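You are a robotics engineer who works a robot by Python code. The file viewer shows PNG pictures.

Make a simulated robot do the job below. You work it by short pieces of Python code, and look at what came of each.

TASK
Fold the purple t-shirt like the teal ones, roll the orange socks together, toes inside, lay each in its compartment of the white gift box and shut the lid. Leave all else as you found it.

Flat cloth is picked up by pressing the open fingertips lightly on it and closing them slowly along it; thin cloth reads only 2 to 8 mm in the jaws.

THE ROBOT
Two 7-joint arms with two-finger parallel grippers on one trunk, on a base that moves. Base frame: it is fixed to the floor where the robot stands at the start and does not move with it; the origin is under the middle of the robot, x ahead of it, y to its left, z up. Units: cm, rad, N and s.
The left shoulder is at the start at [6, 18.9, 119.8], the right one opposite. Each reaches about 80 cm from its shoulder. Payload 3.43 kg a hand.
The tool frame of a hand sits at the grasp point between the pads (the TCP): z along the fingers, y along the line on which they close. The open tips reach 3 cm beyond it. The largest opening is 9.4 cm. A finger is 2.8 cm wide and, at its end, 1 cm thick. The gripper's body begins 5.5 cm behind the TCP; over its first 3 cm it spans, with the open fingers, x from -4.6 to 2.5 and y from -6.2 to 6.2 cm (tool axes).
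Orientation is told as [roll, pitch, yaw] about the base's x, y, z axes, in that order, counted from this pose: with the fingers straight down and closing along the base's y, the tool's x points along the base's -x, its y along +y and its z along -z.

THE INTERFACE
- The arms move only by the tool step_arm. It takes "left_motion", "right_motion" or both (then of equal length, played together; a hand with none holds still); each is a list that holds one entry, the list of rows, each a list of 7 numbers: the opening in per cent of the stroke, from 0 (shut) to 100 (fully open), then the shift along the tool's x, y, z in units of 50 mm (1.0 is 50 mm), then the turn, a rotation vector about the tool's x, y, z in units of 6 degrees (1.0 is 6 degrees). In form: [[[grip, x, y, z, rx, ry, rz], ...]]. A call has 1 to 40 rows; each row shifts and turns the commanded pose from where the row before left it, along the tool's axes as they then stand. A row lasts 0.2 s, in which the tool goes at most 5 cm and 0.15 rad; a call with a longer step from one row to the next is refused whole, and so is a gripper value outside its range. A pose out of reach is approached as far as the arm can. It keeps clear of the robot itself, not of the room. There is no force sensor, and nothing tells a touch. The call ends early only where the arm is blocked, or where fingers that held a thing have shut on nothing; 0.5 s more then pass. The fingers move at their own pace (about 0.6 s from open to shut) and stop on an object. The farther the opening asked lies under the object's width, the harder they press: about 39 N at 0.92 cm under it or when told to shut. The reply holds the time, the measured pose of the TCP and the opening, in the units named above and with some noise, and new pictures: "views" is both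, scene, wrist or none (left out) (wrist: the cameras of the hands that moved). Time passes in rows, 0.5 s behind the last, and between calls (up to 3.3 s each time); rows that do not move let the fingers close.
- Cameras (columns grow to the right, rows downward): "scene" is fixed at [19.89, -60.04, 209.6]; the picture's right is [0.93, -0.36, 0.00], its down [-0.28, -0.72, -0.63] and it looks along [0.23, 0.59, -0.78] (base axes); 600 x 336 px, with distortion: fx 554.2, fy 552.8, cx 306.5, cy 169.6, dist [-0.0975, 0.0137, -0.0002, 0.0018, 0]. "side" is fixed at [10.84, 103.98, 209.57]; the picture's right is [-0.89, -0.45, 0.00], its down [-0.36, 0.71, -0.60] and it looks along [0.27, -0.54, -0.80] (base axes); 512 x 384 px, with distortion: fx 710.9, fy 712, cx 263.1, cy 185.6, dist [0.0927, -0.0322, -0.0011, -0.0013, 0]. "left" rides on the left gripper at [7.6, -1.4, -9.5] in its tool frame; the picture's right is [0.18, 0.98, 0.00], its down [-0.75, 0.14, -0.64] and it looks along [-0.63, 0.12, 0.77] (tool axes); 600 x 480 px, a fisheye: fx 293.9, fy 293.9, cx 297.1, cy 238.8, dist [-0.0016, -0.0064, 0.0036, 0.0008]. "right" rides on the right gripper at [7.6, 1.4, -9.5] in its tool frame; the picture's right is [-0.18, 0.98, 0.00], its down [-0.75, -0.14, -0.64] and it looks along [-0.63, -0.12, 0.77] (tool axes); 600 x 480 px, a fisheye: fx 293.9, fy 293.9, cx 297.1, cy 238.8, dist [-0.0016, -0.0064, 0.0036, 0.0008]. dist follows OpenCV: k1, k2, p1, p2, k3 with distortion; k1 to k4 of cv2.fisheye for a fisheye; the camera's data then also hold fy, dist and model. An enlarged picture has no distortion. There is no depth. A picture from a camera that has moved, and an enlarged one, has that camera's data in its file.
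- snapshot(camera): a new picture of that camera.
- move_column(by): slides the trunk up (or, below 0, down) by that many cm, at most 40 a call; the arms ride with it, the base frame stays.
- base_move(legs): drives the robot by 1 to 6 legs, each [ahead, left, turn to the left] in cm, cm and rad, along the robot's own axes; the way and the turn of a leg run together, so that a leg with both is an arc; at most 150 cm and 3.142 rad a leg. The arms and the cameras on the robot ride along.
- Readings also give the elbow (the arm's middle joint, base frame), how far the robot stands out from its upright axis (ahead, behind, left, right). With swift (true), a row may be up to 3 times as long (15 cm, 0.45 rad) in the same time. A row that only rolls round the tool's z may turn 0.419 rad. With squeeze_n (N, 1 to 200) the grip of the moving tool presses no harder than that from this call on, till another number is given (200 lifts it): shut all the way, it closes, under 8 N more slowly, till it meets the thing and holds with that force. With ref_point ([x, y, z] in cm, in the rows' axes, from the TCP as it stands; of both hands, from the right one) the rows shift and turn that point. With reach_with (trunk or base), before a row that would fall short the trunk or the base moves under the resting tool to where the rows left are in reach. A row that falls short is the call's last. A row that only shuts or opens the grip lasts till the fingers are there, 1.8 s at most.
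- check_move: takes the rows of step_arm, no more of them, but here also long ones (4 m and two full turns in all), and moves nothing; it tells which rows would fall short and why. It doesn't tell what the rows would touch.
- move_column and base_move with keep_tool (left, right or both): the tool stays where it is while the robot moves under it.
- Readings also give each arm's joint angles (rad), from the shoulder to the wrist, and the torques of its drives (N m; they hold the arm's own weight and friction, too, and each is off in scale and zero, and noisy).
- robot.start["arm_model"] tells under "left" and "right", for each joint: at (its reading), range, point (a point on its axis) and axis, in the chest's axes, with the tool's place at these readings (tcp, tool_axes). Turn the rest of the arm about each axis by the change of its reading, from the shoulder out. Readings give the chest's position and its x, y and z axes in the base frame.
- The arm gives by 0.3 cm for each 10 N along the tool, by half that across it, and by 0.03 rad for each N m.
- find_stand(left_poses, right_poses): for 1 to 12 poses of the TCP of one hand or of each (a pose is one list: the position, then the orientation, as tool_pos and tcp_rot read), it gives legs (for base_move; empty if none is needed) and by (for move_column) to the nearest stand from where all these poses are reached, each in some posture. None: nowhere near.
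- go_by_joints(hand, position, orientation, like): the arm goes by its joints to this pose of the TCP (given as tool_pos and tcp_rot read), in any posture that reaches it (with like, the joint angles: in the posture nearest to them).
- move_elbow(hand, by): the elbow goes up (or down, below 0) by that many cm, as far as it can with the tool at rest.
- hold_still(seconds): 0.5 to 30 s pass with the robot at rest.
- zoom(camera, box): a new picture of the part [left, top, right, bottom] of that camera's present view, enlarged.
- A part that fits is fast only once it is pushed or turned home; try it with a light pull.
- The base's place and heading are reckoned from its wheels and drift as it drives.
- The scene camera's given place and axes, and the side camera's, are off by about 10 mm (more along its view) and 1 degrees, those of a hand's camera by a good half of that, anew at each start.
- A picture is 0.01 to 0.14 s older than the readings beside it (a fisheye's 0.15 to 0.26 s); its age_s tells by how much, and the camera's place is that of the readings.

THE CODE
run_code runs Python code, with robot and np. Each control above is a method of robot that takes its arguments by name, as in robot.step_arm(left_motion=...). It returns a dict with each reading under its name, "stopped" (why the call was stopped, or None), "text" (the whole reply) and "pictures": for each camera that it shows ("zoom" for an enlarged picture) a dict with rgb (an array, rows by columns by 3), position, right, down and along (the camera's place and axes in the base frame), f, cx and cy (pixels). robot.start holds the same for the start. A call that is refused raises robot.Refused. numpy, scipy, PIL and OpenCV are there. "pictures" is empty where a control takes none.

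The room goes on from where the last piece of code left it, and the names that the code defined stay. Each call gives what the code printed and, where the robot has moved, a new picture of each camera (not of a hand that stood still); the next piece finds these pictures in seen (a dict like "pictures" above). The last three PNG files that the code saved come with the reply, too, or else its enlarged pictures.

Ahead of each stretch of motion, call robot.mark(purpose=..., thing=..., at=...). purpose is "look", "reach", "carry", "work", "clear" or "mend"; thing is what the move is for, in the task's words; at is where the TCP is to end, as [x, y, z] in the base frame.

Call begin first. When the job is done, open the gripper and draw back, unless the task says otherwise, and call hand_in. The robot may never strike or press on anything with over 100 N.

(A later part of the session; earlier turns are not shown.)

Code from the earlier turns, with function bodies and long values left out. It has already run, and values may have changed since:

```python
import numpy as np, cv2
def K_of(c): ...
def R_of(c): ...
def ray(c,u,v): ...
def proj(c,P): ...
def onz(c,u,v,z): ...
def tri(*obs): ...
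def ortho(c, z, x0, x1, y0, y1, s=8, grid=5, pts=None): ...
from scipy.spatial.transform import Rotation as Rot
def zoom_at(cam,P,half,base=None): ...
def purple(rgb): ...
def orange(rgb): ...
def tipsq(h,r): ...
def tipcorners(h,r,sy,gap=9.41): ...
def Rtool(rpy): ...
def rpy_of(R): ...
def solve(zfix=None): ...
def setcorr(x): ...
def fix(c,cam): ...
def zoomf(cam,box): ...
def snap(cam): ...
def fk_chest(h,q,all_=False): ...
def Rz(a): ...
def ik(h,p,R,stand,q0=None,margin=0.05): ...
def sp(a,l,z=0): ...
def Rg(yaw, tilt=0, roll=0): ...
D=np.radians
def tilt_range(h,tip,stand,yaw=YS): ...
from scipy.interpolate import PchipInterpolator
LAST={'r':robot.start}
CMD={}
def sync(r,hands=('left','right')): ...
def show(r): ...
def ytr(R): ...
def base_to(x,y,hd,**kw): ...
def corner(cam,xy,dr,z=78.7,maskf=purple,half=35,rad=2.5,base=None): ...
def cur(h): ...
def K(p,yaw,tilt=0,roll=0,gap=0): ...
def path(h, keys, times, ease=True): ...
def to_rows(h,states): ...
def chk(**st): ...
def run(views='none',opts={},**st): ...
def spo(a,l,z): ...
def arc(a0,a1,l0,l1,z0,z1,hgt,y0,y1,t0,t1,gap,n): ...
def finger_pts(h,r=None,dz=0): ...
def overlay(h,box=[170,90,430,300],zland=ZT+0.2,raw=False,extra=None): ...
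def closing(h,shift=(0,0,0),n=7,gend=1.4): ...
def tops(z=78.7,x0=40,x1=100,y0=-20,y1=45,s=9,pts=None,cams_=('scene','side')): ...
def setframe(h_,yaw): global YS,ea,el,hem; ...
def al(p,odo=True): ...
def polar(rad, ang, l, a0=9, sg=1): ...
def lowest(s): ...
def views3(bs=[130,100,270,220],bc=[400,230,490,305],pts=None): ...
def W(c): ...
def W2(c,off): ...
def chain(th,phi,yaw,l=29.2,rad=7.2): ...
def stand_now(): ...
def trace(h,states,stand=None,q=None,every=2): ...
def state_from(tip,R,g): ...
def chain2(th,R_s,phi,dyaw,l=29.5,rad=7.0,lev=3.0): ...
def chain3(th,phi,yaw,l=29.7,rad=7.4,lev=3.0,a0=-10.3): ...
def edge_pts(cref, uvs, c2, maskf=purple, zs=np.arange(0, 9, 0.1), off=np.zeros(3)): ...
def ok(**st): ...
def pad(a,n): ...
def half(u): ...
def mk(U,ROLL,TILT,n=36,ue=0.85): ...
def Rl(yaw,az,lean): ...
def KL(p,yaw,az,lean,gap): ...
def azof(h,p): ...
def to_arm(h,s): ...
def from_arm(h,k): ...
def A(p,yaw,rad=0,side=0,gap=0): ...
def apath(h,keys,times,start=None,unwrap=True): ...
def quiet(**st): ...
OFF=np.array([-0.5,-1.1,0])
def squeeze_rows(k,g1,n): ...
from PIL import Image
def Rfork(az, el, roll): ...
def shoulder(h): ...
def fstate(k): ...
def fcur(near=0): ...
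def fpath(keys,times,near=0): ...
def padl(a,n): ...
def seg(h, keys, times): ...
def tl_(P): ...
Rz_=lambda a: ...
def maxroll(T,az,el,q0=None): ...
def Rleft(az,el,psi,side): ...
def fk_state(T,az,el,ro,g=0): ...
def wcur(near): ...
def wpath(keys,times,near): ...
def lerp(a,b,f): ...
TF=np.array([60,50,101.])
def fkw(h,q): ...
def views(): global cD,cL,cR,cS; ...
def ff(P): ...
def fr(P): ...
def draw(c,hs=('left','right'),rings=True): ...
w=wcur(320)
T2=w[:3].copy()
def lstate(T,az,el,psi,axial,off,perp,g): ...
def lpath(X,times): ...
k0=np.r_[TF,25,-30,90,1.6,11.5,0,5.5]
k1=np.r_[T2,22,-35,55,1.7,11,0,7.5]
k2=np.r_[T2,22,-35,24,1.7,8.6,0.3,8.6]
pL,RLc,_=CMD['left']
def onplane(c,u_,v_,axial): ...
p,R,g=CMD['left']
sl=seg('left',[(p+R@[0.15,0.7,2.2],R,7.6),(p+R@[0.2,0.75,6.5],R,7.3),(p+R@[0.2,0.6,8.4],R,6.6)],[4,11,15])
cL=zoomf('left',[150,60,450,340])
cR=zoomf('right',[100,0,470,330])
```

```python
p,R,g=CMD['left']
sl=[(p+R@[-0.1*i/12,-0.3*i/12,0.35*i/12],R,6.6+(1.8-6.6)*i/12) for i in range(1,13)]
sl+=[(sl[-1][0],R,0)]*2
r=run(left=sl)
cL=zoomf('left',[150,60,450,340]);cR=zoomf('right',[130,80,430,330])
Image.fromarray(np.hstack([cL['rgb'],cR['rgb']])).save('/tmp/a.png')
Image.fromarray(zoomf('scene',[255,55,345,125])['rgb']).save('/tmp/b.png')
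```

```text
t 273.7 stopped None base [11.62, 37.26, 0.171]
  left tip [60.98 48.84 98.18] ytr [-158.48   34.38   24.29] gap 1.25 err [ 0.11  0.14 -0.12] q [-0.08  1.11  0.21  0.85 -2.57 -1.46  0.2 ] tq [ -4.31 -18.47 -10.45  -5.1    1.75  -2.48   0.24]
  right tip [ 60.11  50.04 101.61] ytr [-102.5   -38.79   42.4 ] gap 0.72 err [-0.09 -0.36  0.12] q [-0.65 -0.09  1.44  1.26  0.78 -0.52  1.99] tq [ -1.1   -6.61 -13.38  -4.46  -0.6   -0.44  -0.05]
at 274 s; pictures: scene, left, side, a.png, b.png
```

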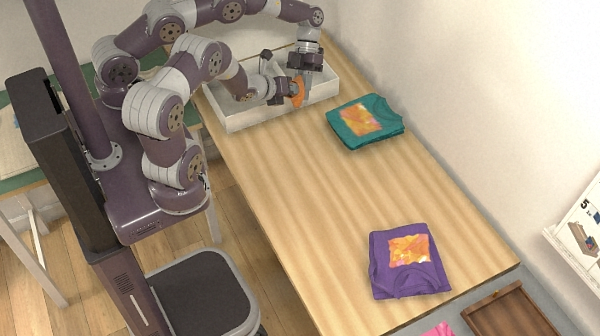

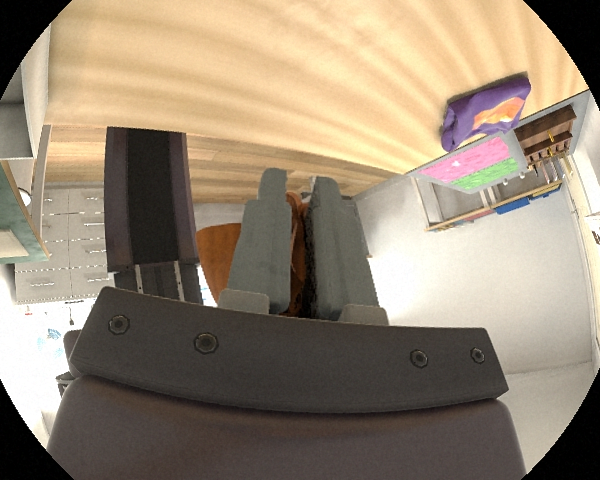

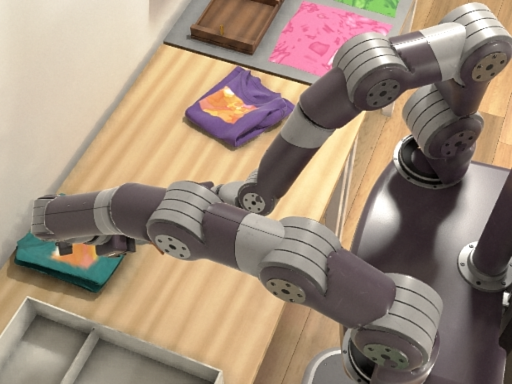

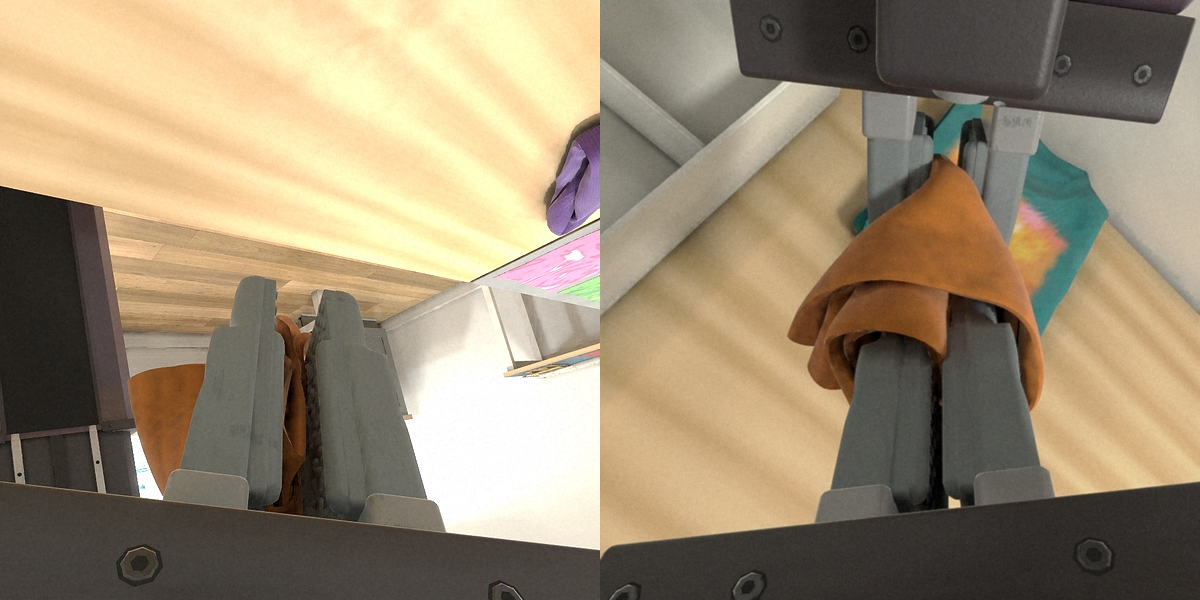

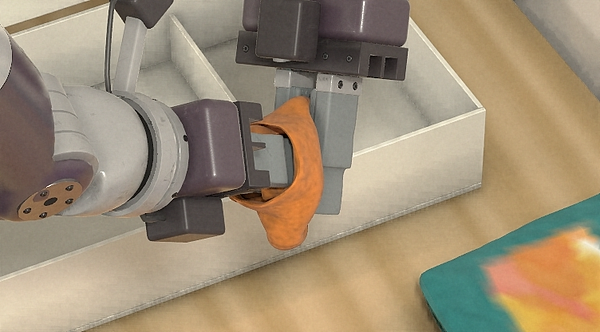

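```python
p,R,g=CMD['right']
sr=[(p+R@[0,0,-0.15],R,1.3),(p+R@[0,0,-0.3],R,1.3),(p+R@[0,0,-0.45],R,1.3),(p+R@[0,0,-0.6],R,1.3)]+[(p+R@[0,0,-0.6-0.3*i],R,1.3) for i in range(1,7)]
robot.mark(purpose='clear',thing='orange sock roll (draw the fingers out of it)',at=[float(v) for v in p+R@[0,0,-9]])
r=run(right=sr)
cL=zoomf('left',[150,60,450,340]);cR=zoomf('right',[130,60,430,310])
Image.fromarray(np.hstack([cL['rgb'],cR['rgb']])).save('/tmp/a.png')
Image.fromarray(zoomf('scene',[255,55,345,125])['rgb']).save('/tmp/b.png')
```

```text
t 276.2 stopped None base [11.62, 37.26, 0.171]
  left tip [60.85 48.62 98.32] ytr [-158.42   34.66   24.12] gap 1.18 err [-0.   -0.08  0.01] q [-0.08  1.11  0.21  0.85 -2.57 -1.46  0.21] tq [ -0.33 -16.85 -10.1   -5.93   0.41  -0.37   0.1 ]
  right tip [ 58.52  49.47 102.81] ytr [-102.5   -38.79   42.4 ] gap 1.31 err [ 0.14 -0.19 -0.06] q [-0.67 -0.17  1.44  1.35  0.82 -0.53  1.98] tq [  0.25  -6.58 -13.53  -3.59   0.08  -1.21  -0.03]
at 277 s; pictures: scene, right, side, a.png, b.png
```

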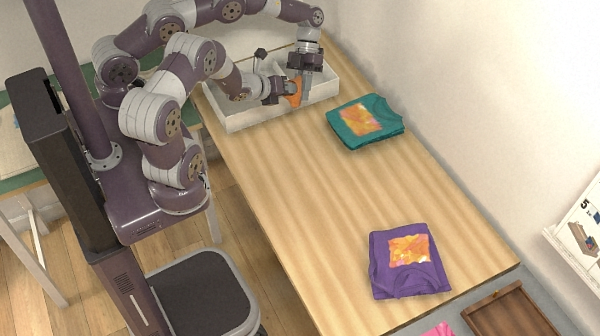

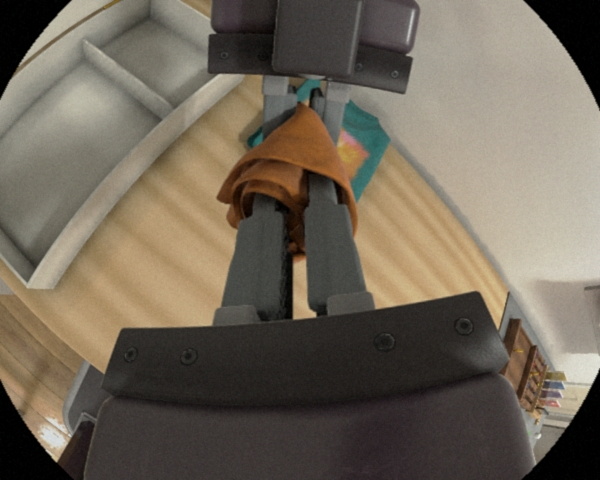

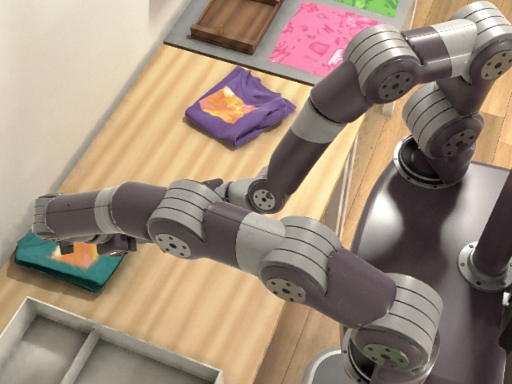

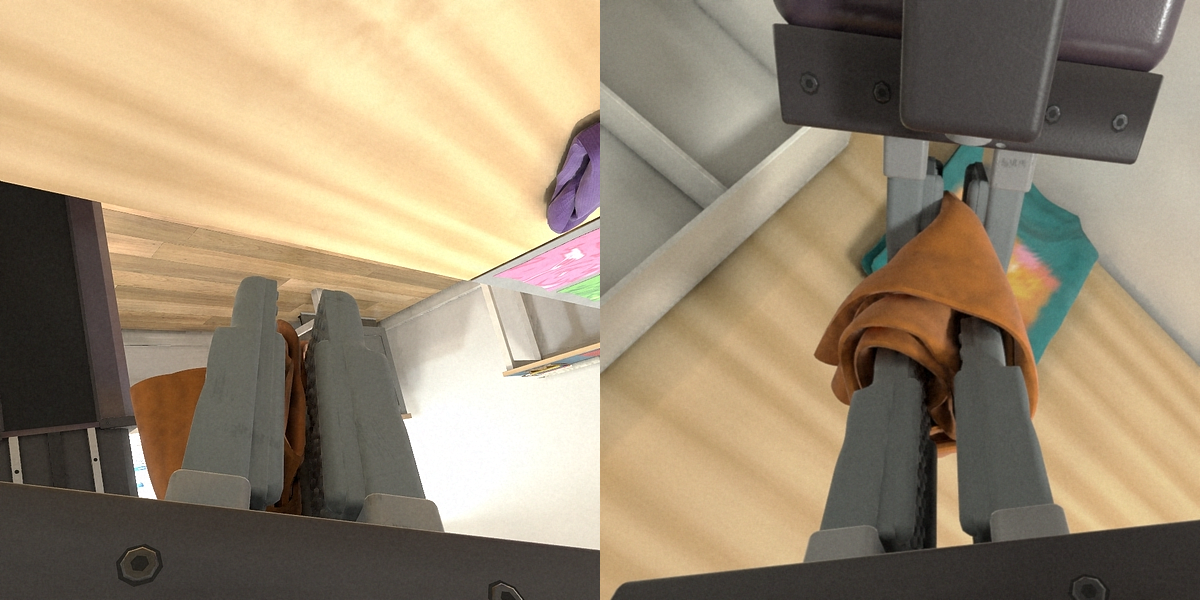

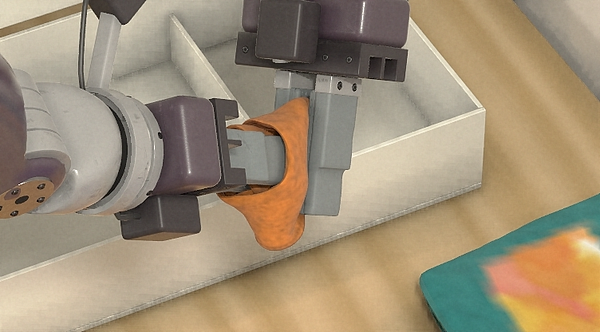

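```python
p,R,g=CMD['right']
sr=seg('right',[(p+R@[0,0,-2.6],R,1.3),(p+R@[-3.5,0,-5.5],R,1.3)],[6,12])
if ok(right=sr): r=run(right=sr)
cR=zoomf('right',[190,20,390,230])
Image.fromarray(cR['rgb']).save('/tmp/a.png')
Image.fromarray(zoomf('scene',[265,60,335,120])['rgb']).save('/tmp/b.png')
```

```text
every row is in reach
t 284.0 stopped None base [11.62, 37.26, 0.171]
  left tip [60.85 48.62 98.31] ytr [-158.42   34.66   24.12] gap 1.18 err [-0.   -0.08  0.  ] q [-0.08  1.11  0.21  0.85 -2.57 -1.46  0.21] tq [ -0.61 -16.65 -10.37  -6.03   0.46  -0.63   0.1 ]
  right tip [ 53.75  45.16 103.72] ytr [-102.62  -38.79   42.4 ] gap 1.31 err [ 0.13 -0.14 -0.11] q [-0.7  -0.33  1.36  1.72  0.71 -0.64  2.14] tq [  0.25  -5.11 -11.81  -3.24   0.06  -1.33   0.01]
at 284 s; pictures: scene, right, side, a.png, b.png
```

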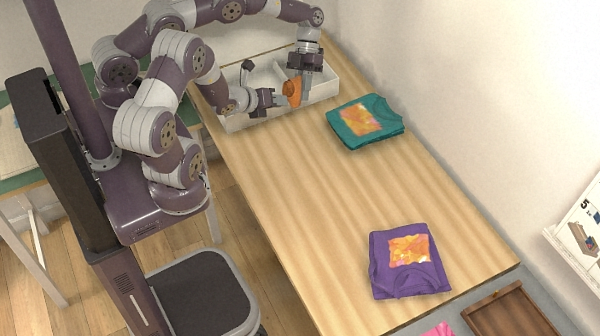

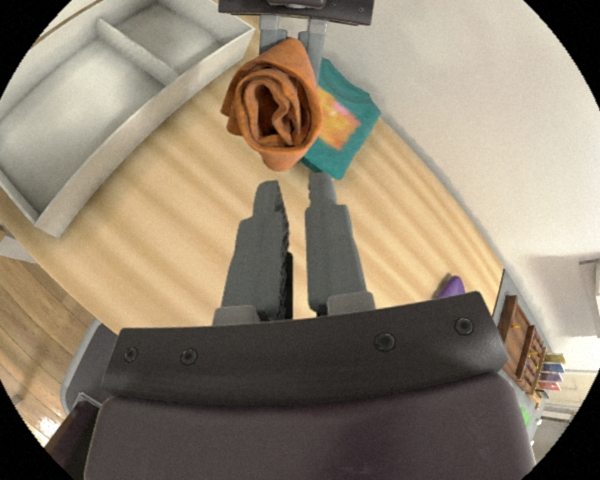

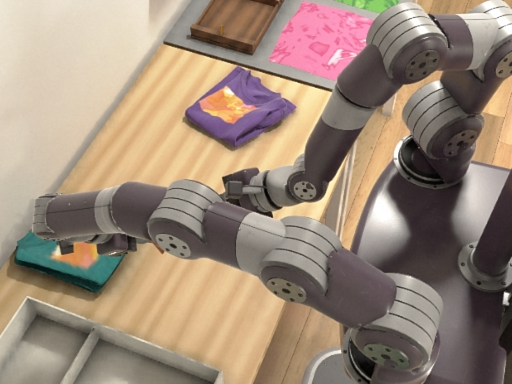

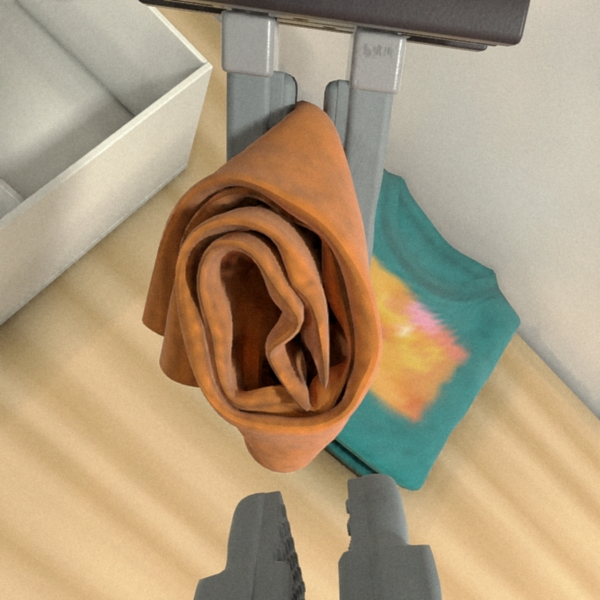

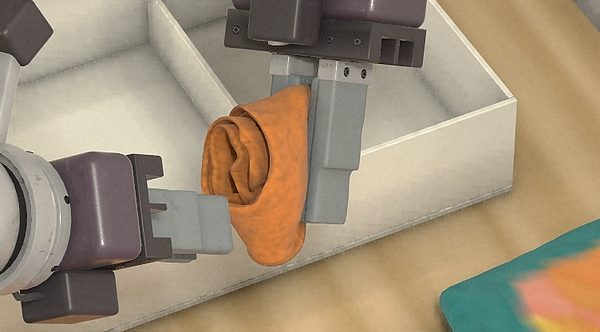

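```python
sd=stand_now();qL=np.array(LAST['r']['left_joint angles'])
YB=-84.5
for lean in (15,20,25):
    R=Rg(D(YB),0,D(lean))
    for p in ([69.1,74.5,82.6],[66.5,73.5,96]):
        for q0 in ([0.15,1.2,0.3,1.1,0,0.3,-1.8],[0.15,1.2,0.3,1.1,-2.6,-0.3,0.8]):
            q,e=ik('left',np.array(p),R,sd,np.array(q0),0.03);print(lean,p,q,round(e,2))
R=Rg(D(YB),0,D(20));print(R[:,2])
pA=np.array([66.5,73.5,96]);qA,e=ik('left',pA,R,sd,np.array([0.15,1.0,0.3,1.3,0,0.3,-1.8]),0.03)
for t in np.linspace(0,1,9):
    p,Rr,pts=fkw('left',lerp(qL,qA,t));print(round(t,2),'tip',p+3*Rr[:,2],'cam',p+Rr@[7.6,-1.4,-9.5],'wrist',pts[5],'z',Rr[:,2])
```

```text
15 [69.1, 74.5, 82.6] [ 0.16  1.43  0.14  0.82  0.13  0.5  -1.91] 0.0
15 [69.1, 74.5, 82.6] [ 0.18  1.57 -0.21  1.11 -2.83 -0.41  1.04] 1.29
15 [66.5, 73.5, 96] [ 0.16  0.94  0.24  1.21  0.13  0.5  -1.91] 0.0
15 [66.5, 73.5, 96] [ 0.18  1.15 -0.21  1.52 -2.83 -0.42  1.04] 1.31
20 [69.1, 74.5, 82.6] [ 0.17  1.35  0.23  0.88  0.25  0.35 -2.03] 0.0
20 [69.1, 74.5, 82.6] [ 0.17  1.55 -0.21  1.17 -2.83 -0.3   1.04] 0.15
20 [66.5, 73.5, 96] [ 0.17  0.88  0.31  1.26  0.24  0.36 -2.02] 0.0
20 [66.5, 73.5, 96] [ 0.17  1.13 -0.21  1.58 -2.83 -0.32  1.04] 0.23
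25 [69.1, 74.5, 82.6] [ 0.17  1.24  0.46  0.79  0.45  0.25 -2.24] 0.0
25 [69.1, 74.5, 82.6] [ 0.17  1.32  0.26  0.97 -2.6  -0.21  0.81] 0.0
25 [66.5, 73.5, 96] [ 0.17  0.77  0.49  1.21  0.42  0.26 -2.21] 0.0
25 [66.5, 73.5, 96] [ 0.17  0.86  0.3   1.36 -2.65 -0.23  0.86] 0.0
[ 0.34  0.03 -0.94]
0.0 tip [60.76 48.5  98.5 ] cam [ 69.92  59.02 103.13] wrist [ 68.49  61.91 116.18] z [-0.33 -0.57 -0.75]
0.12 tip [ 68.19  45.77 100.61] cam [ 73.88  58.51 105.2 ] wrist [ 67.66  63.5  116.02] z [ 0.02 -0.75 -0.66]
0.25 tip [ 75.85  47.27 103.47] cam [ 76.92  61.22 107.99] wrist [ 66.73  65.03 115.88] z [ 0.39 -0.76 -0.53]
0.38 tip [ 81.86  52.8  105.53] cam [ 77.94  66.2  110.13] wrist [ 65.72  66.5  115.74] z [ 0.69 -0.58 -0.43]
0.5 tip [ 84.68  60.78 105.65] cam [ 76.61  71.85 110.97] wrist [ 64.63  67.91 115.62] z [ 0.85 -0.3  -0.42]
0.62 tip [ 83.68  68.78 103.54] cam [ 73.43  76.72 110.46] wrist [ 63.46  69.25 115.51] z [ 0.86 -0.02 -0.51]
0.75 tip [79.37 74.39 99.83] cam [ 69.25  79.96 108.91] wrist [ 62.22  70.52 115.42] z [ 0.73  0.16 -0.66]
0.88 tip [73.31 76.05 95.85] cam [ 64.94  81.25 106.76] wrist [ 60.91  71.71 115.34] z [ 0.53  0.18 -0.83]
1.0 tip [67.52 73.6  93.18] cam [ 61.23  80.63 104.45] wrist [ 59.53  72.83 115.27] z [ 0.34  0.03 -0.94]
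at 284 s; pictures: none, as the robot has not moved
```

```python
RB=Rg(D(YB),D(2),D(25));pA=np.array([66.3,73.6,93.5])
p,R,g=CMD['left']
Rm=R@Rot.from_rotvec(0.5*Rot.from_matrix(R.T@RB).as_rotvec()).as_matrix()
sl=seg('left',[(np.array([65,62,99.5]),Rm,0),(pA,RB,0)],[11,22]);trace('left',sl,every=3)
w=wcur(320);print(w,azof('right',w))
sh=shoulder('right')
def tipat(az,dist,z): return np.r_[sh+dist*np.array([np.cos(D(az)),np.sin(D(az))]),z]
sr=wpath([np.r_[tipat(27,43,102),24,-48,275,2.5],np.r_[tipat(13,44,99),13,-70,225,4],np.r_[tipat(2,44,96),2,-89.9,188,5.5]],[8,15,24],320)
trace('right',sr,every=3)
sl=padl(sl,24)
print(quiet(left=sl,right=sr))
```

```text
1 [-0.07  1.12  0.21  0.84 -2.57 -1.46  0.22] 0.0
4 [-0.03  1.05  0.25  0.91 -2.57 -1.35  0.26] 0.0
7 [ 0.04  0.95  0.31  1.   -2.56 -1.16  0.33] 0.0
10 [ 0.09  0.87  0.36  1.08 -2.55 -0.96  0.41] 0.0
13 [ 0.13  0.81  0.4   1.14 -2.54 -0.77  0.49] 0.0
16 [ 0.16  0.79  0.45  1.19 -2.52 -0.53  0.58] 0.0
19 [ 0.18  0.82  0.48  1.2  -2.51 -0.33  0.68] 0.0
22 [ 0.19  0.85  0.47  1.2  -2.52 -0.25  0.74] 0.0
[ 53.62  45.31 103.83  22.   -35.   320.     1.3 ] 37.87838494243666
1 [-0.7  -0.31  1.35  1.71  0.7  -0.63  2.12] 0.0
4 [-0.56 -0.28  1.3   1.73  0.54 -0.51  1.9 ] 0.0
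7 [-0.38 -0.22  1.22  1.7   0.29 -0.33  1.6 ] 0.0
10 [-0.24 -0.13  1.14  1.63  0.1  -0.14  1.33] 0.0
13 [-0.12  0.02  1.03  1.51 -0.01  0.12  1.02] 0.0
16 [-0.03  0.15  0.95  1.41 -0.    0.34  0.69] 0.0
19 [ 0.06  0.3   0.86  1.29 -0.    0.54  0.4 ] 0.0
22 [ 0.12  0.43  0.79  1.19 -0.    0.7   0.19] 0.0
every row is in reach
at 284 s; pictures: scene, side
```

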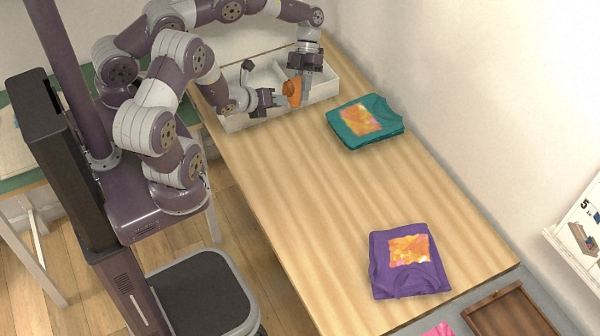

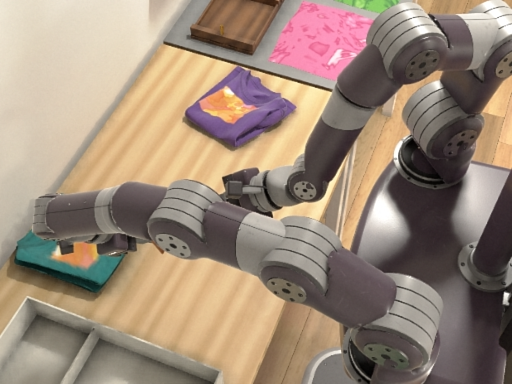

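```python
robot.mark(purpose='carry',thing='orange sock roll into the small compartment',at=[69.1,74.5,82.8])
r=run(left=sl,right=sr)
cL=snap('left');cS=zoomf('scene',[250,20,350,110]);cD=zoomf('side',[0,270,150,384])
Image.fromarray(cS['rgb']).save('/tmp/a.png');Image.fromarray(cD['rgb']).save('/tmp/b.png')
```

```text
t 290.6 stopped None base [11.62, 37.26, 0.171]
  left tip [67.57 73.65 90.74] ytr [-84.74   1.89  25.1 ] gap 1.14 err [-0.01  0.02 -0.04] q [ 0.19  0.81  0.55  1.16 -2.52 -0.25  0.73] tq [ -0.56 -15.35 -10.18  -5.9   -0.04   0.28   0.2 ]
  right tip [64.63 21.01 95.93] ytr [-5.9   0.11 -0.11] gap 5.52 err [ 0.08 -0.13 -0.07] q [ 0.14  0.5   0.68  1.25 -0.    0.7   0.13] tq [  0.36 -11.3  -12.9   -3.3    0.28   0.14  -0.01]
at 291 s; pictures: scene, right, left, side, a.png, b.png
```

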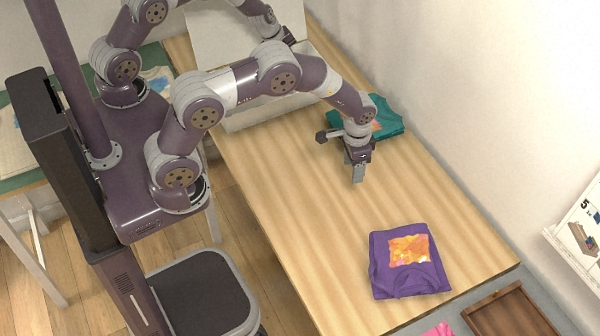

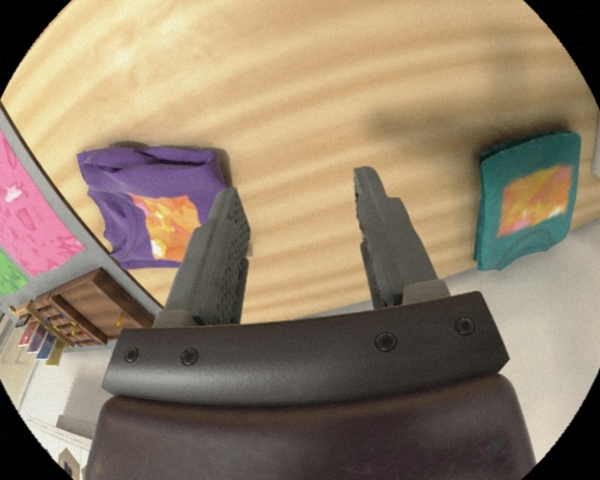

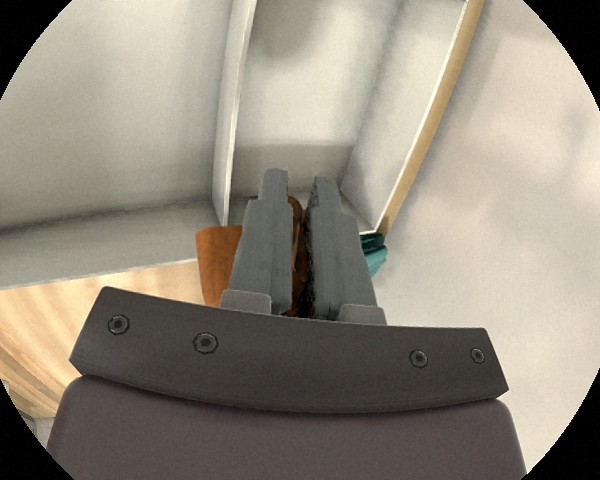

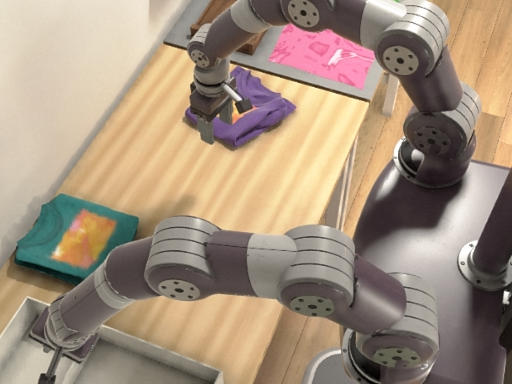

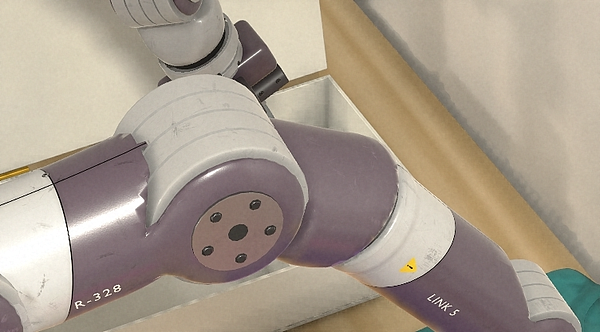

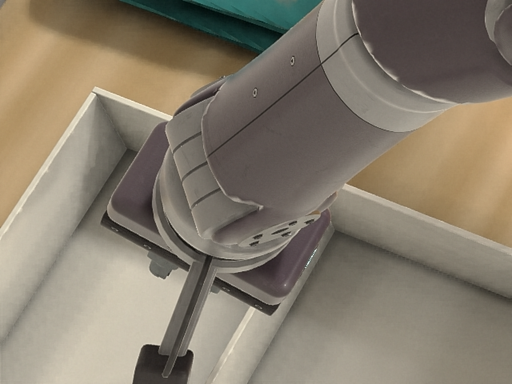

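```python
cL=zoomf('left',[150,0,490,290])
Image.fromarray(np.hstack([np.array(ortho(cL,85.4,56,84,60,88,20,grid=2)),np.array(ortho(cL,78.6,56,84,60,88,20,grid=2))])).save('/tmp/a.png')
BOXC=np.array([[40.8,63.4],[81.4,67.3],[79.5,90.3],[38.6,86.3]]);DIV=np.array([[66.3,66.9],[64.5,86.4]])
im=np.ascontiguousarray(cL['rgb']).copy()
def line3(im,c,a,b,col):
    cv2.polylines(im,[proj(c,np.linspace(a,b,20)).astype(np.int32)],False,col,1)
for z in (86,78.6):
    for i in (0,1):
        line3(im,cL,np.r_[lerp(BOXC[0],BOXC[1],0.4) if i==0 else BOXC[1],z]+OFF,np.r_[BOXC[i+1],z]+OFF,(255,0,0) if z>80 else (0,160,0))
    line3(im,cL,np.r_[DIV[0],min(z,85.4)]+OFF,np.r_[DIV[1],min(z,85.4)]+OFF,(255,0,0) if z>80 else (0,160,0))
Image.fromarray(im).save('/tmp/b.png')
Image.fromarray(cL['rgb']).save('/tmp/c.png')
```

```text
at 294 s; pictures: a.png, b.png, c.png
```

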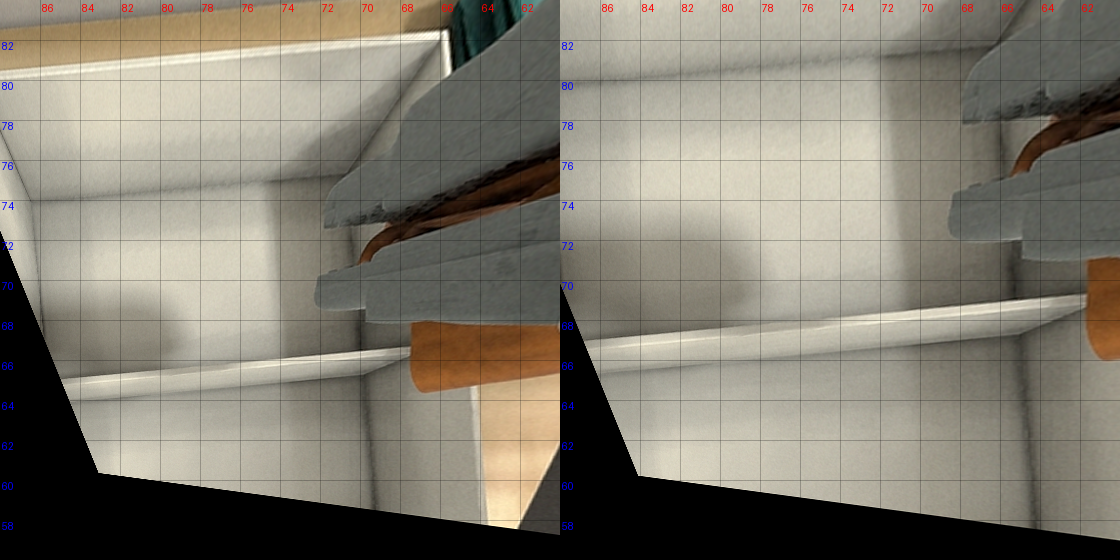

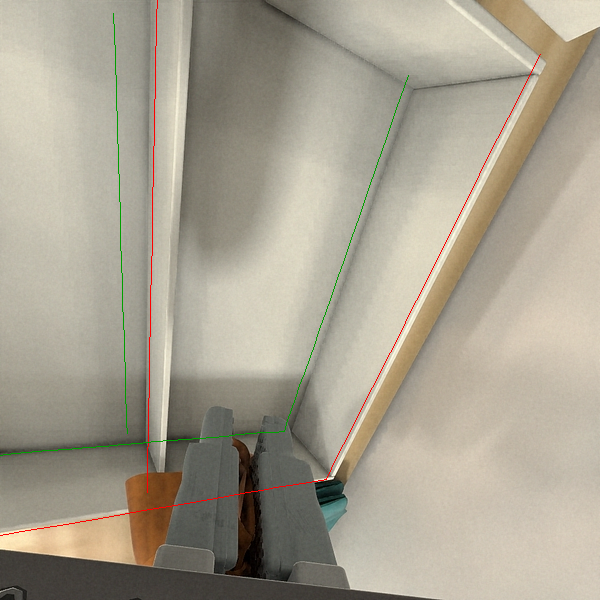

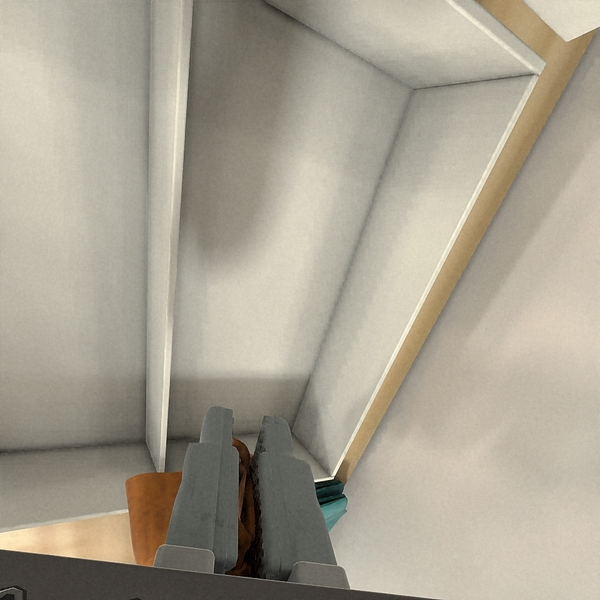

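```python
sl=seg('left',[(np.array([71.8,74.0,89.5]),RB,0),(np.array([73.2,74.3,84.2]),RB,0),(np.array([72.6,74.25,82.85]),RB,0),(np.array([70.9,74.1,82.7]),RB,0)],[5,10,14,19])
trace('left',sl,every=4)
if ok(left=sl): r=run(left=sl)
cL=zoomf('left',[130,60,470,350]);cD=zoomf('side',[0,270,150,384])
Image.fromarray(cL['rgb']).save('/tmp/a.png');Image.fromarray(cD['rgb']).save('/tmp/b.png')
```

```text
1 [ 0.19  0.85  0.51  1.14 -2.56 -0.26  0.77] 0.0
5 [ 0.16  1.18  0.3   0.91 -2.76 -0.36  1.01] 0.0
9 [ 0.16  1.4   0.21  0.73 -2.8  -0.4   1.06] 0.0
13 [ 0.16  1.46  0.2   0.69 -2.79 -0.39  1.04] 0.0
17 [ 0.17  1.38  0.28  0.76 -2.72 -0.33  0.96] 0.0
every row is in reach
t 298.2 stopped None base [11.62, 37.26, 0.171]
  left tip [72.21 74.06 79.98] ytr [-84.8    1.89  25.21] gap 1.14 err [ 0.03 -0.07 -0.01] q [ 0.17  1.31  0.31  0.83 -2.67 -0.3   0.9 ] tq [ -0.71 -16.88 -10.47  -6.03  -0.06   0.31   0.17]
  right tip [64.62 21.01 95.94] ytr [-5.9   0.17 -0.11] gap 5.52 err [ 0.07 -0.13 -0.06] q [ 0.14  0.47  0.7   1.24 -0.    0.72  0.13] tq [  0.46 -11.35 -12.85  -3.38   0.28   0.15  -0.03]
at 299 s; pictures: scene, left, side, a.png, b.png
```

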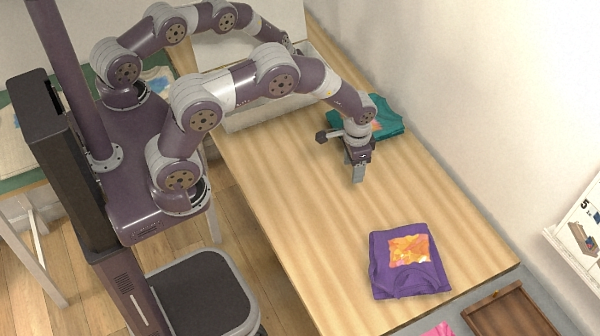

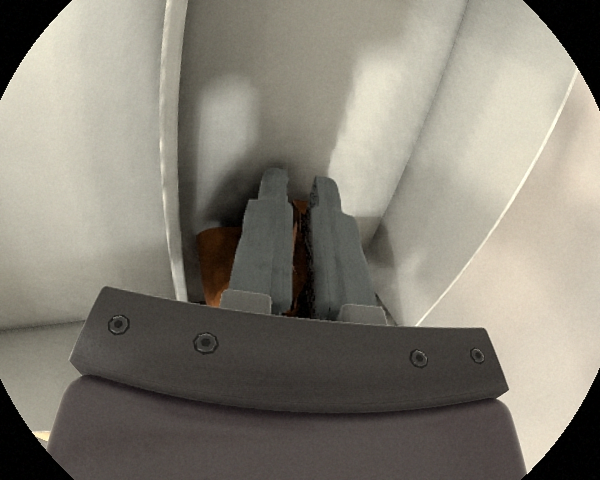

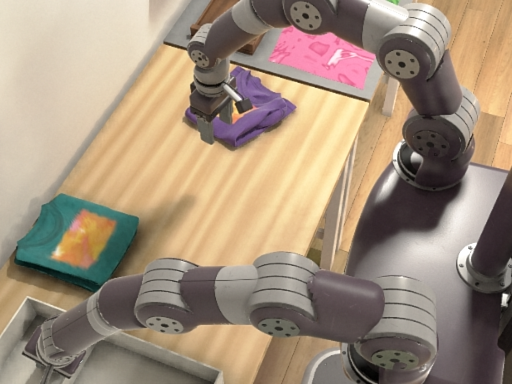

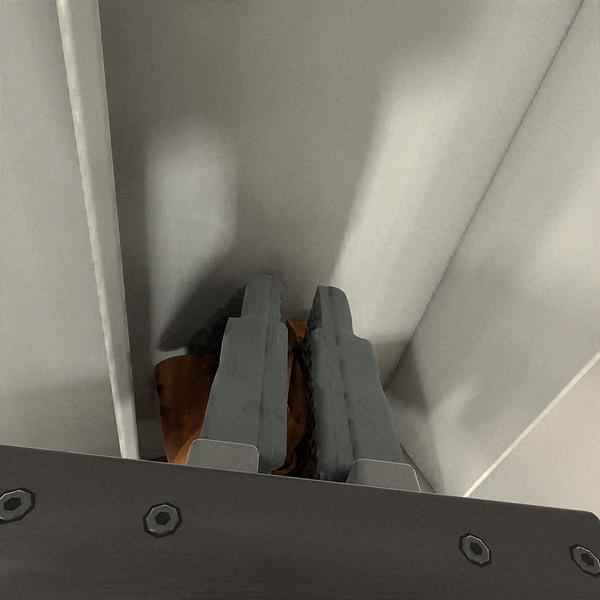

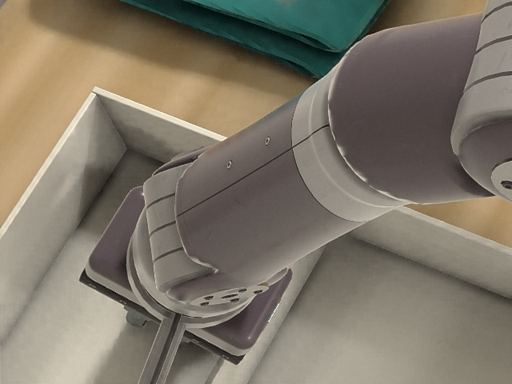

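```python
for z in (85.4,84.5,83.5):
    print(z,[np.round(onz(cL,a,b,z)[:2],2).tolist() for a,b in [(138,455),(119,240),(100,0)]])
print(cL['position'])
print('far wall base',[np.round(onz(cL,a,b,78.9)[:2],2).tolist() for a,b in [(385,390),(583,0)]],[np.round(onz(cL,a,b,78.4)[:2],2).tolist() for a,b in [(385,390),(583,0)]])
print('far wall top',[np.round(onz(cL,a,b,86)[:2],2).tolist() for a,b in [(465,494),(598,352)]])
pL,RLc,_=CMD['left']
o,dv=ray(cL,155,366)
for xx in (-3,-4,-5):
    t=(xx-RLc[:,0]@(o-pL))/(RLc[:,0]@dv);P=o+t*dv;print('cuff corner',xx,P,RLc.T@(P-pL))
```

```text
85.4 [[66.34, 74.67], [65.95, 78.95], [65.78, 81.04]]
84.5 [[66.53, 73.43], [66.07, 78.52], [65.86, 81.01]]
83.5 [[66.74, 72.05], [66.2, 78.05], [65.96, 80.98]]
[65.32 81.17 90.11]
far wall base [[81.4, 67.9], [79.74, 84.89]] [[82.12, 67.31], [80.38, 85.06]]
far wall top [[81.06, 68.01], [80.24, 76.77]]
cuff corner -3 [68.21 70.68 78.51] [-3.   -4.54  2.63]
cuff corner -4 [68.49 69.66 77.38] [-4.   -4.87  3.75]
cuff corner -5 [68.77 68.64 76.26] [-5.   -5.2   4.88]
at 299 s; pictures: none, as the robot has not moved
```

```python
p,R,g=CMD['left'];p0=p+np.array([-0.35,0,-0.2])
sl=[]
for i,gg in enumerate(np.linspace(1.7,6.6,9)):
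    f=min(1,(i+1)/3)
    sl.append((p+(p0-p)*f+R[:,1]*(gg-1.3)/2,R,gg))
pe=sl[-1][0];ex=np.array([np.cos(D(YB+180)),np.sin(D(YB+180)),0])
for s_ in (0.3,0.9,1.6,2.4,3.2,3.9,4.3,4.5):
    sl.append((pe+ex*s_,R,6.6))
trace('left',sl,every=4)
robot.mark(purpose='clear',thing='orange sock roll',at=[float(v) for v in sl[-1][0]])
if ok(left=sl): r=run(left=sl)
cL=zoomf('left',[130,100,470,350]);cD=zoomf('side',[0,270,150,384])
Image.fromarray(cL['rgb']).save('/tmp/a.png');Image.fromarray(cD['rgb']).save('/tmp/b.png')
```

```text
1 [ 0.17  1.34  0.29  0.81 -2.69 -0.31  0.93] 0.0
5 [ 0.16  1.37  0.25  0.79 -2.74 -0.34  0.98] 0.0
9 [ 0.16  1.42  0.19  0.74 -2.79 -0.39  1.04] 0.0
13 [ 0.2   1.46  0.17  0.69 -2.78 -0.44  1.  ] 0.0
17 [ 0.24  1.5   0.13  0.64 -2.78 -0.48  0.97] 0.0
every row is in reach
t 307.3 stopped None base [11.62, 37.26, 0.171]
  left tip [73.88 78.85 80.88] ytr [-84.91   2.12  24.81] gap 6.62 err [ 0.11 -0.01 -0.02] q [ 0.24  1.49  0.13  0.66 -2.78 -0.48  0.97] tq [ -0.64 -18.5  -10.35  -6.4    0.08   0.46   0.1 ]
  right tip [64.63 21.03 95.94] ytr [-5.9   0.17 -0.11] gap 5.52 err [ 0.08 -0.11 -0.06] q [ 0.14  0.47  0.7   1.24 -0.    0.72  0.13] tq [  0.5  -11.15 -12.98  -3.53   0.28   0.16  -0.01]
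at 307 s; pictures: scene, left, side, a.png, b.png
```

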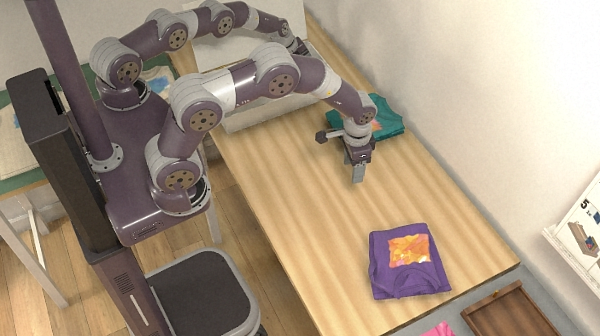

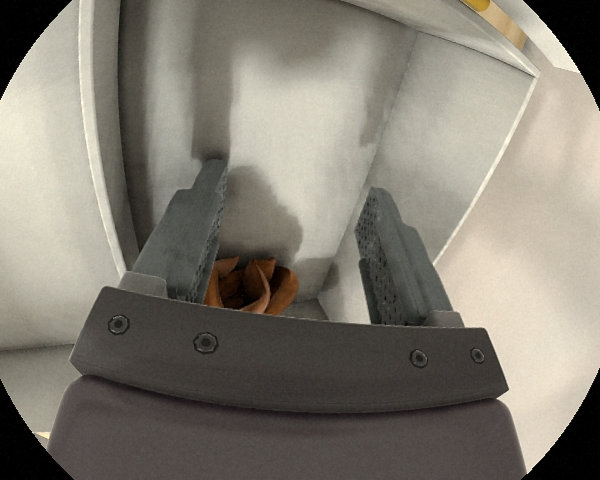

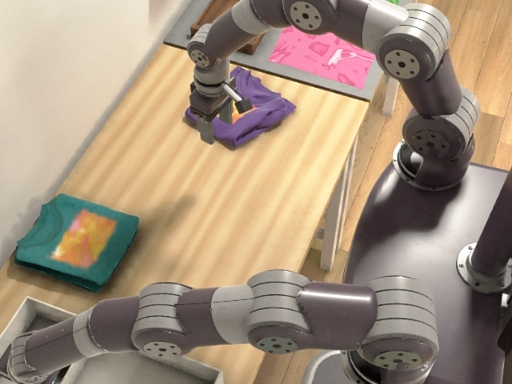

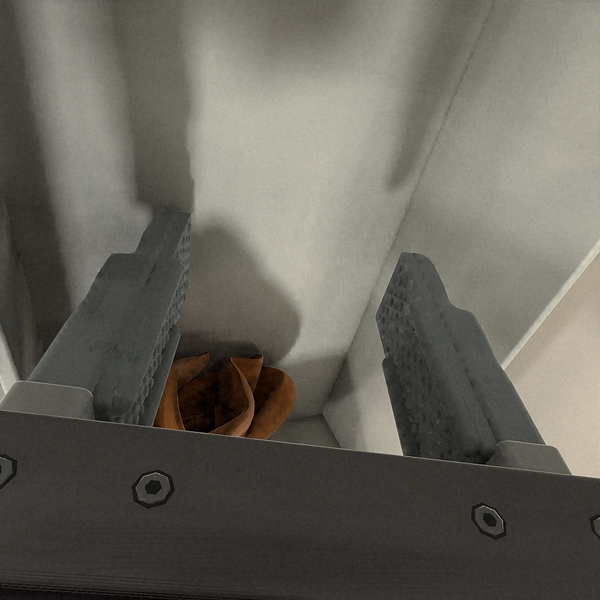

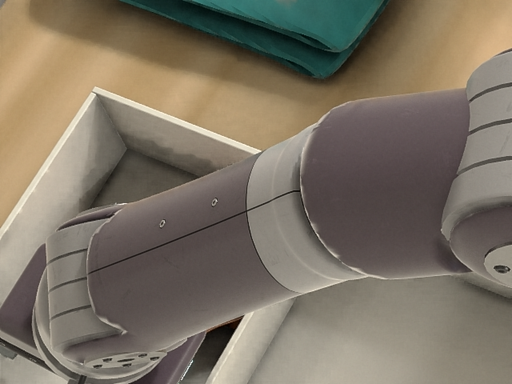

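```python
p,R,g=CMD['left']
sl=seg('left',[(p+np.array([-1.3,0.2,6]),R,6.6),(p+np.array([-3.5,-4.5,13]),R,6.6)],[5,11])
if ok(left=sl): r=run(left=sl)
cL=zoomf('left',[190,110,370,290]);cD=zoomf('side',[0,270,150,384])
Image.fromarray(cL['rgb']).save('/tmp/a.png');Image.fromarray(cD['rgb']).save('/tmp/b.png')
```

```text
every row is in reach
t 310.0 stopped None base [11.62, 37.26, 0.171]
  left tip [70.32 74.32 93.85] ytr [-84.68   2.01  24.92] gap 6.62 err [ 0.04 -0.05 -0.05] q [ 0.18  0.88  0.33  1.18 -2.72 -0.36  0.95] tq [ -0.7  -16.59 -10.39  -6.06   0.05   0.38   0.1 ]
  right tip [64.64 21.01 95.93] ytr [-5.9   0.11 -0.11] gap 5.52 err [ 0.09 -0.13 -0.07] q [ 0.14  0.47  0.7   1.24 -0.    0.72  0.13] tq [  0.45 -11.65 -12.74  -3.35   0.31   0.06  -0.05]
at 310 s; pictures: scene, left, side, a.png, b.png
```

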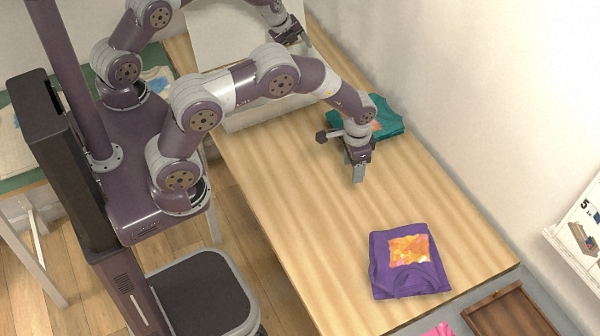

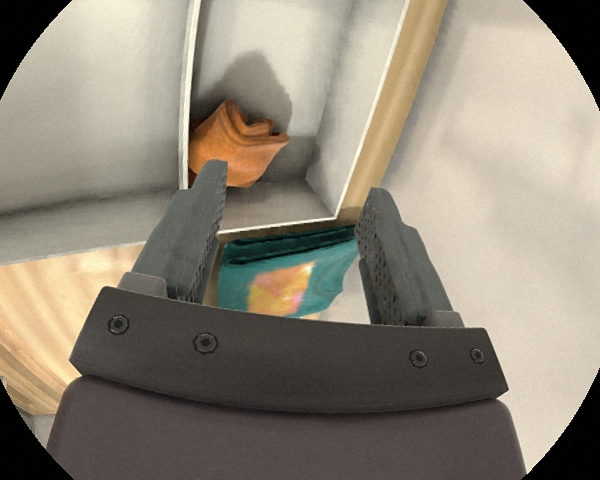

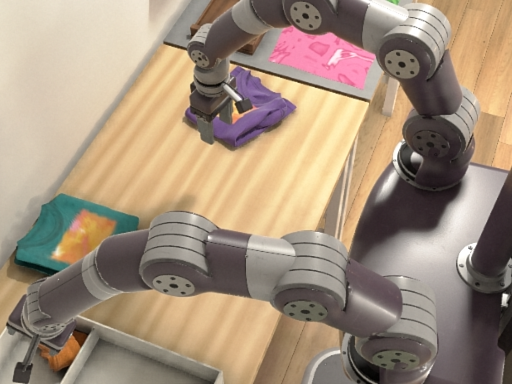

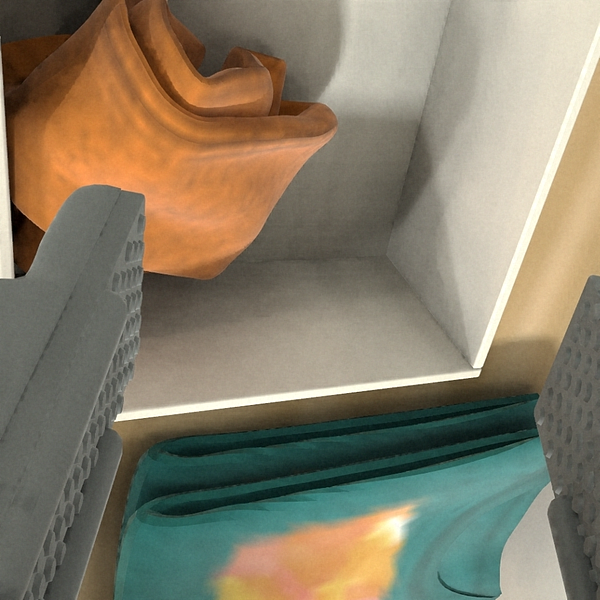

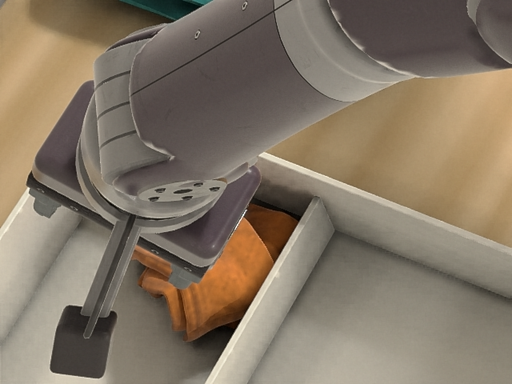

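```python
cL=zoomf('left',[175,85,305,205]);cD=zoomf('side',[25,315,110,384])
Image.fromarray(cL['rgb']).save('/tmp/a.png');Image.fromarray(cD['rgb']).save('/tmp/b.png')
ortho(cL,82,64,80,64,82,30,grid=2).save('/tmp/c.png')
```

```text
at 310 s; pictures: a.png, b.png, c.png
```

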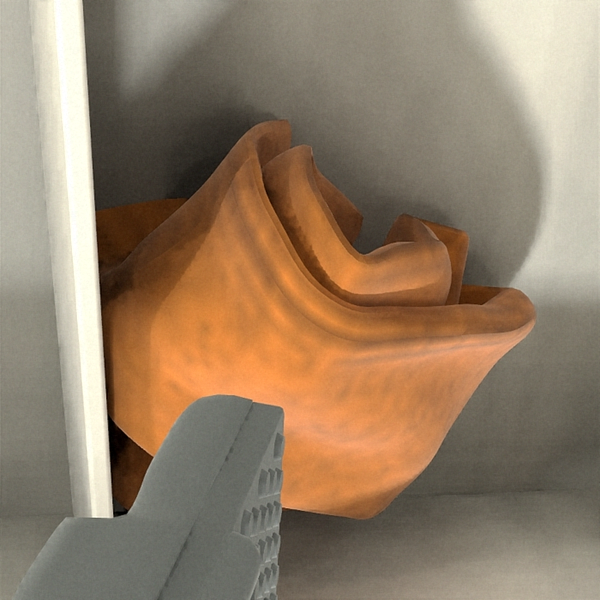

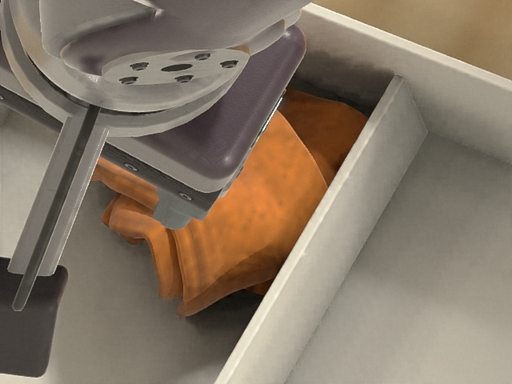

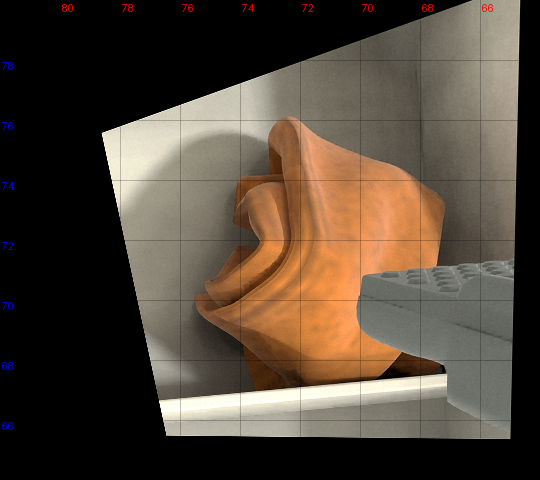

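```python
R=Rg(D(YB),D(28),D(25));cam=np.array([69.3,84.5,94.0]);p=cam-R@[7.6,-1.4,-9.5]
print(p,p+3*R[:,2],p-20.5*R[:,2],[np.round(p+R@[x,y,z],1).tolist() for x,y,z in[(1.4,-4.6,3),(2.5,-6.2,-5.5),(-1.4,-4.6,3)]])
sl=seg('left',[(p,R,5.0)],[9]);trace('left',sl,every=4)
robot.mark(purpose='look',thing='orange sock roll',at=[float(v) for v in p])
if ok(left=sl): r=run(left=sl)
cL=snap('left');uv=proj(cL,[[71,72,81.5]])[0];print(uv)
cL=zoomf('left',[uv[0]-100,max(0,uv[1]-100),uv[0]+100,uv[1]+100]);Image.fromarray(cL['rgb']).save('/tmp/a.png')
```

```text
[75.56 74.58 90.49] [76.95 73.43 88.09] [ 66.1   82.43 106.89] [[72.8, 73.4, 85.7], [67.3, 77.1, 91.4], [73.0, 70.9, 87.0]]
1 [ 0.19  0.91  0.33  1.16 -2.7  -0.38  0.93] 0.0
5 [ 0.25  1.21  0.21  0.82 -2.46 -0.67  0.81] 0.0
9 [ 0.28  1.8  -0.21  0.34 -2.45 -1.03  1.01] 0.1
every row is in reach
t 312.6 stopped None base [11.62, 37.26, 0.171]
  left tip [77.07 73.4  88.09] ytr [-84.57  27.9   25.1 ] gap 5.02 err [ 0.12 -0.03  0.  ] q [ 0.28  1.73 -0.09  0.29 -2.45 -1.03  1.01] tq [ -0.59 -18.84 -10.86  -7.02   0.58   0.14   0.03]
  right tip [64.63 21.03 95.94] ytr [-5.9   0.17 -0.11] gap 5.52 err [ 0.08 -0.11 -0.06] q [ 0.14  0.47  0.7   1.24 -0.    0.72  0.13] tq [  0.49 -11.25 -12.99  -3.46   0.26   0.17  -0.01]
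[153.68 113.3 ]
at 313 s; pictures: scene, left, side, a.png
```

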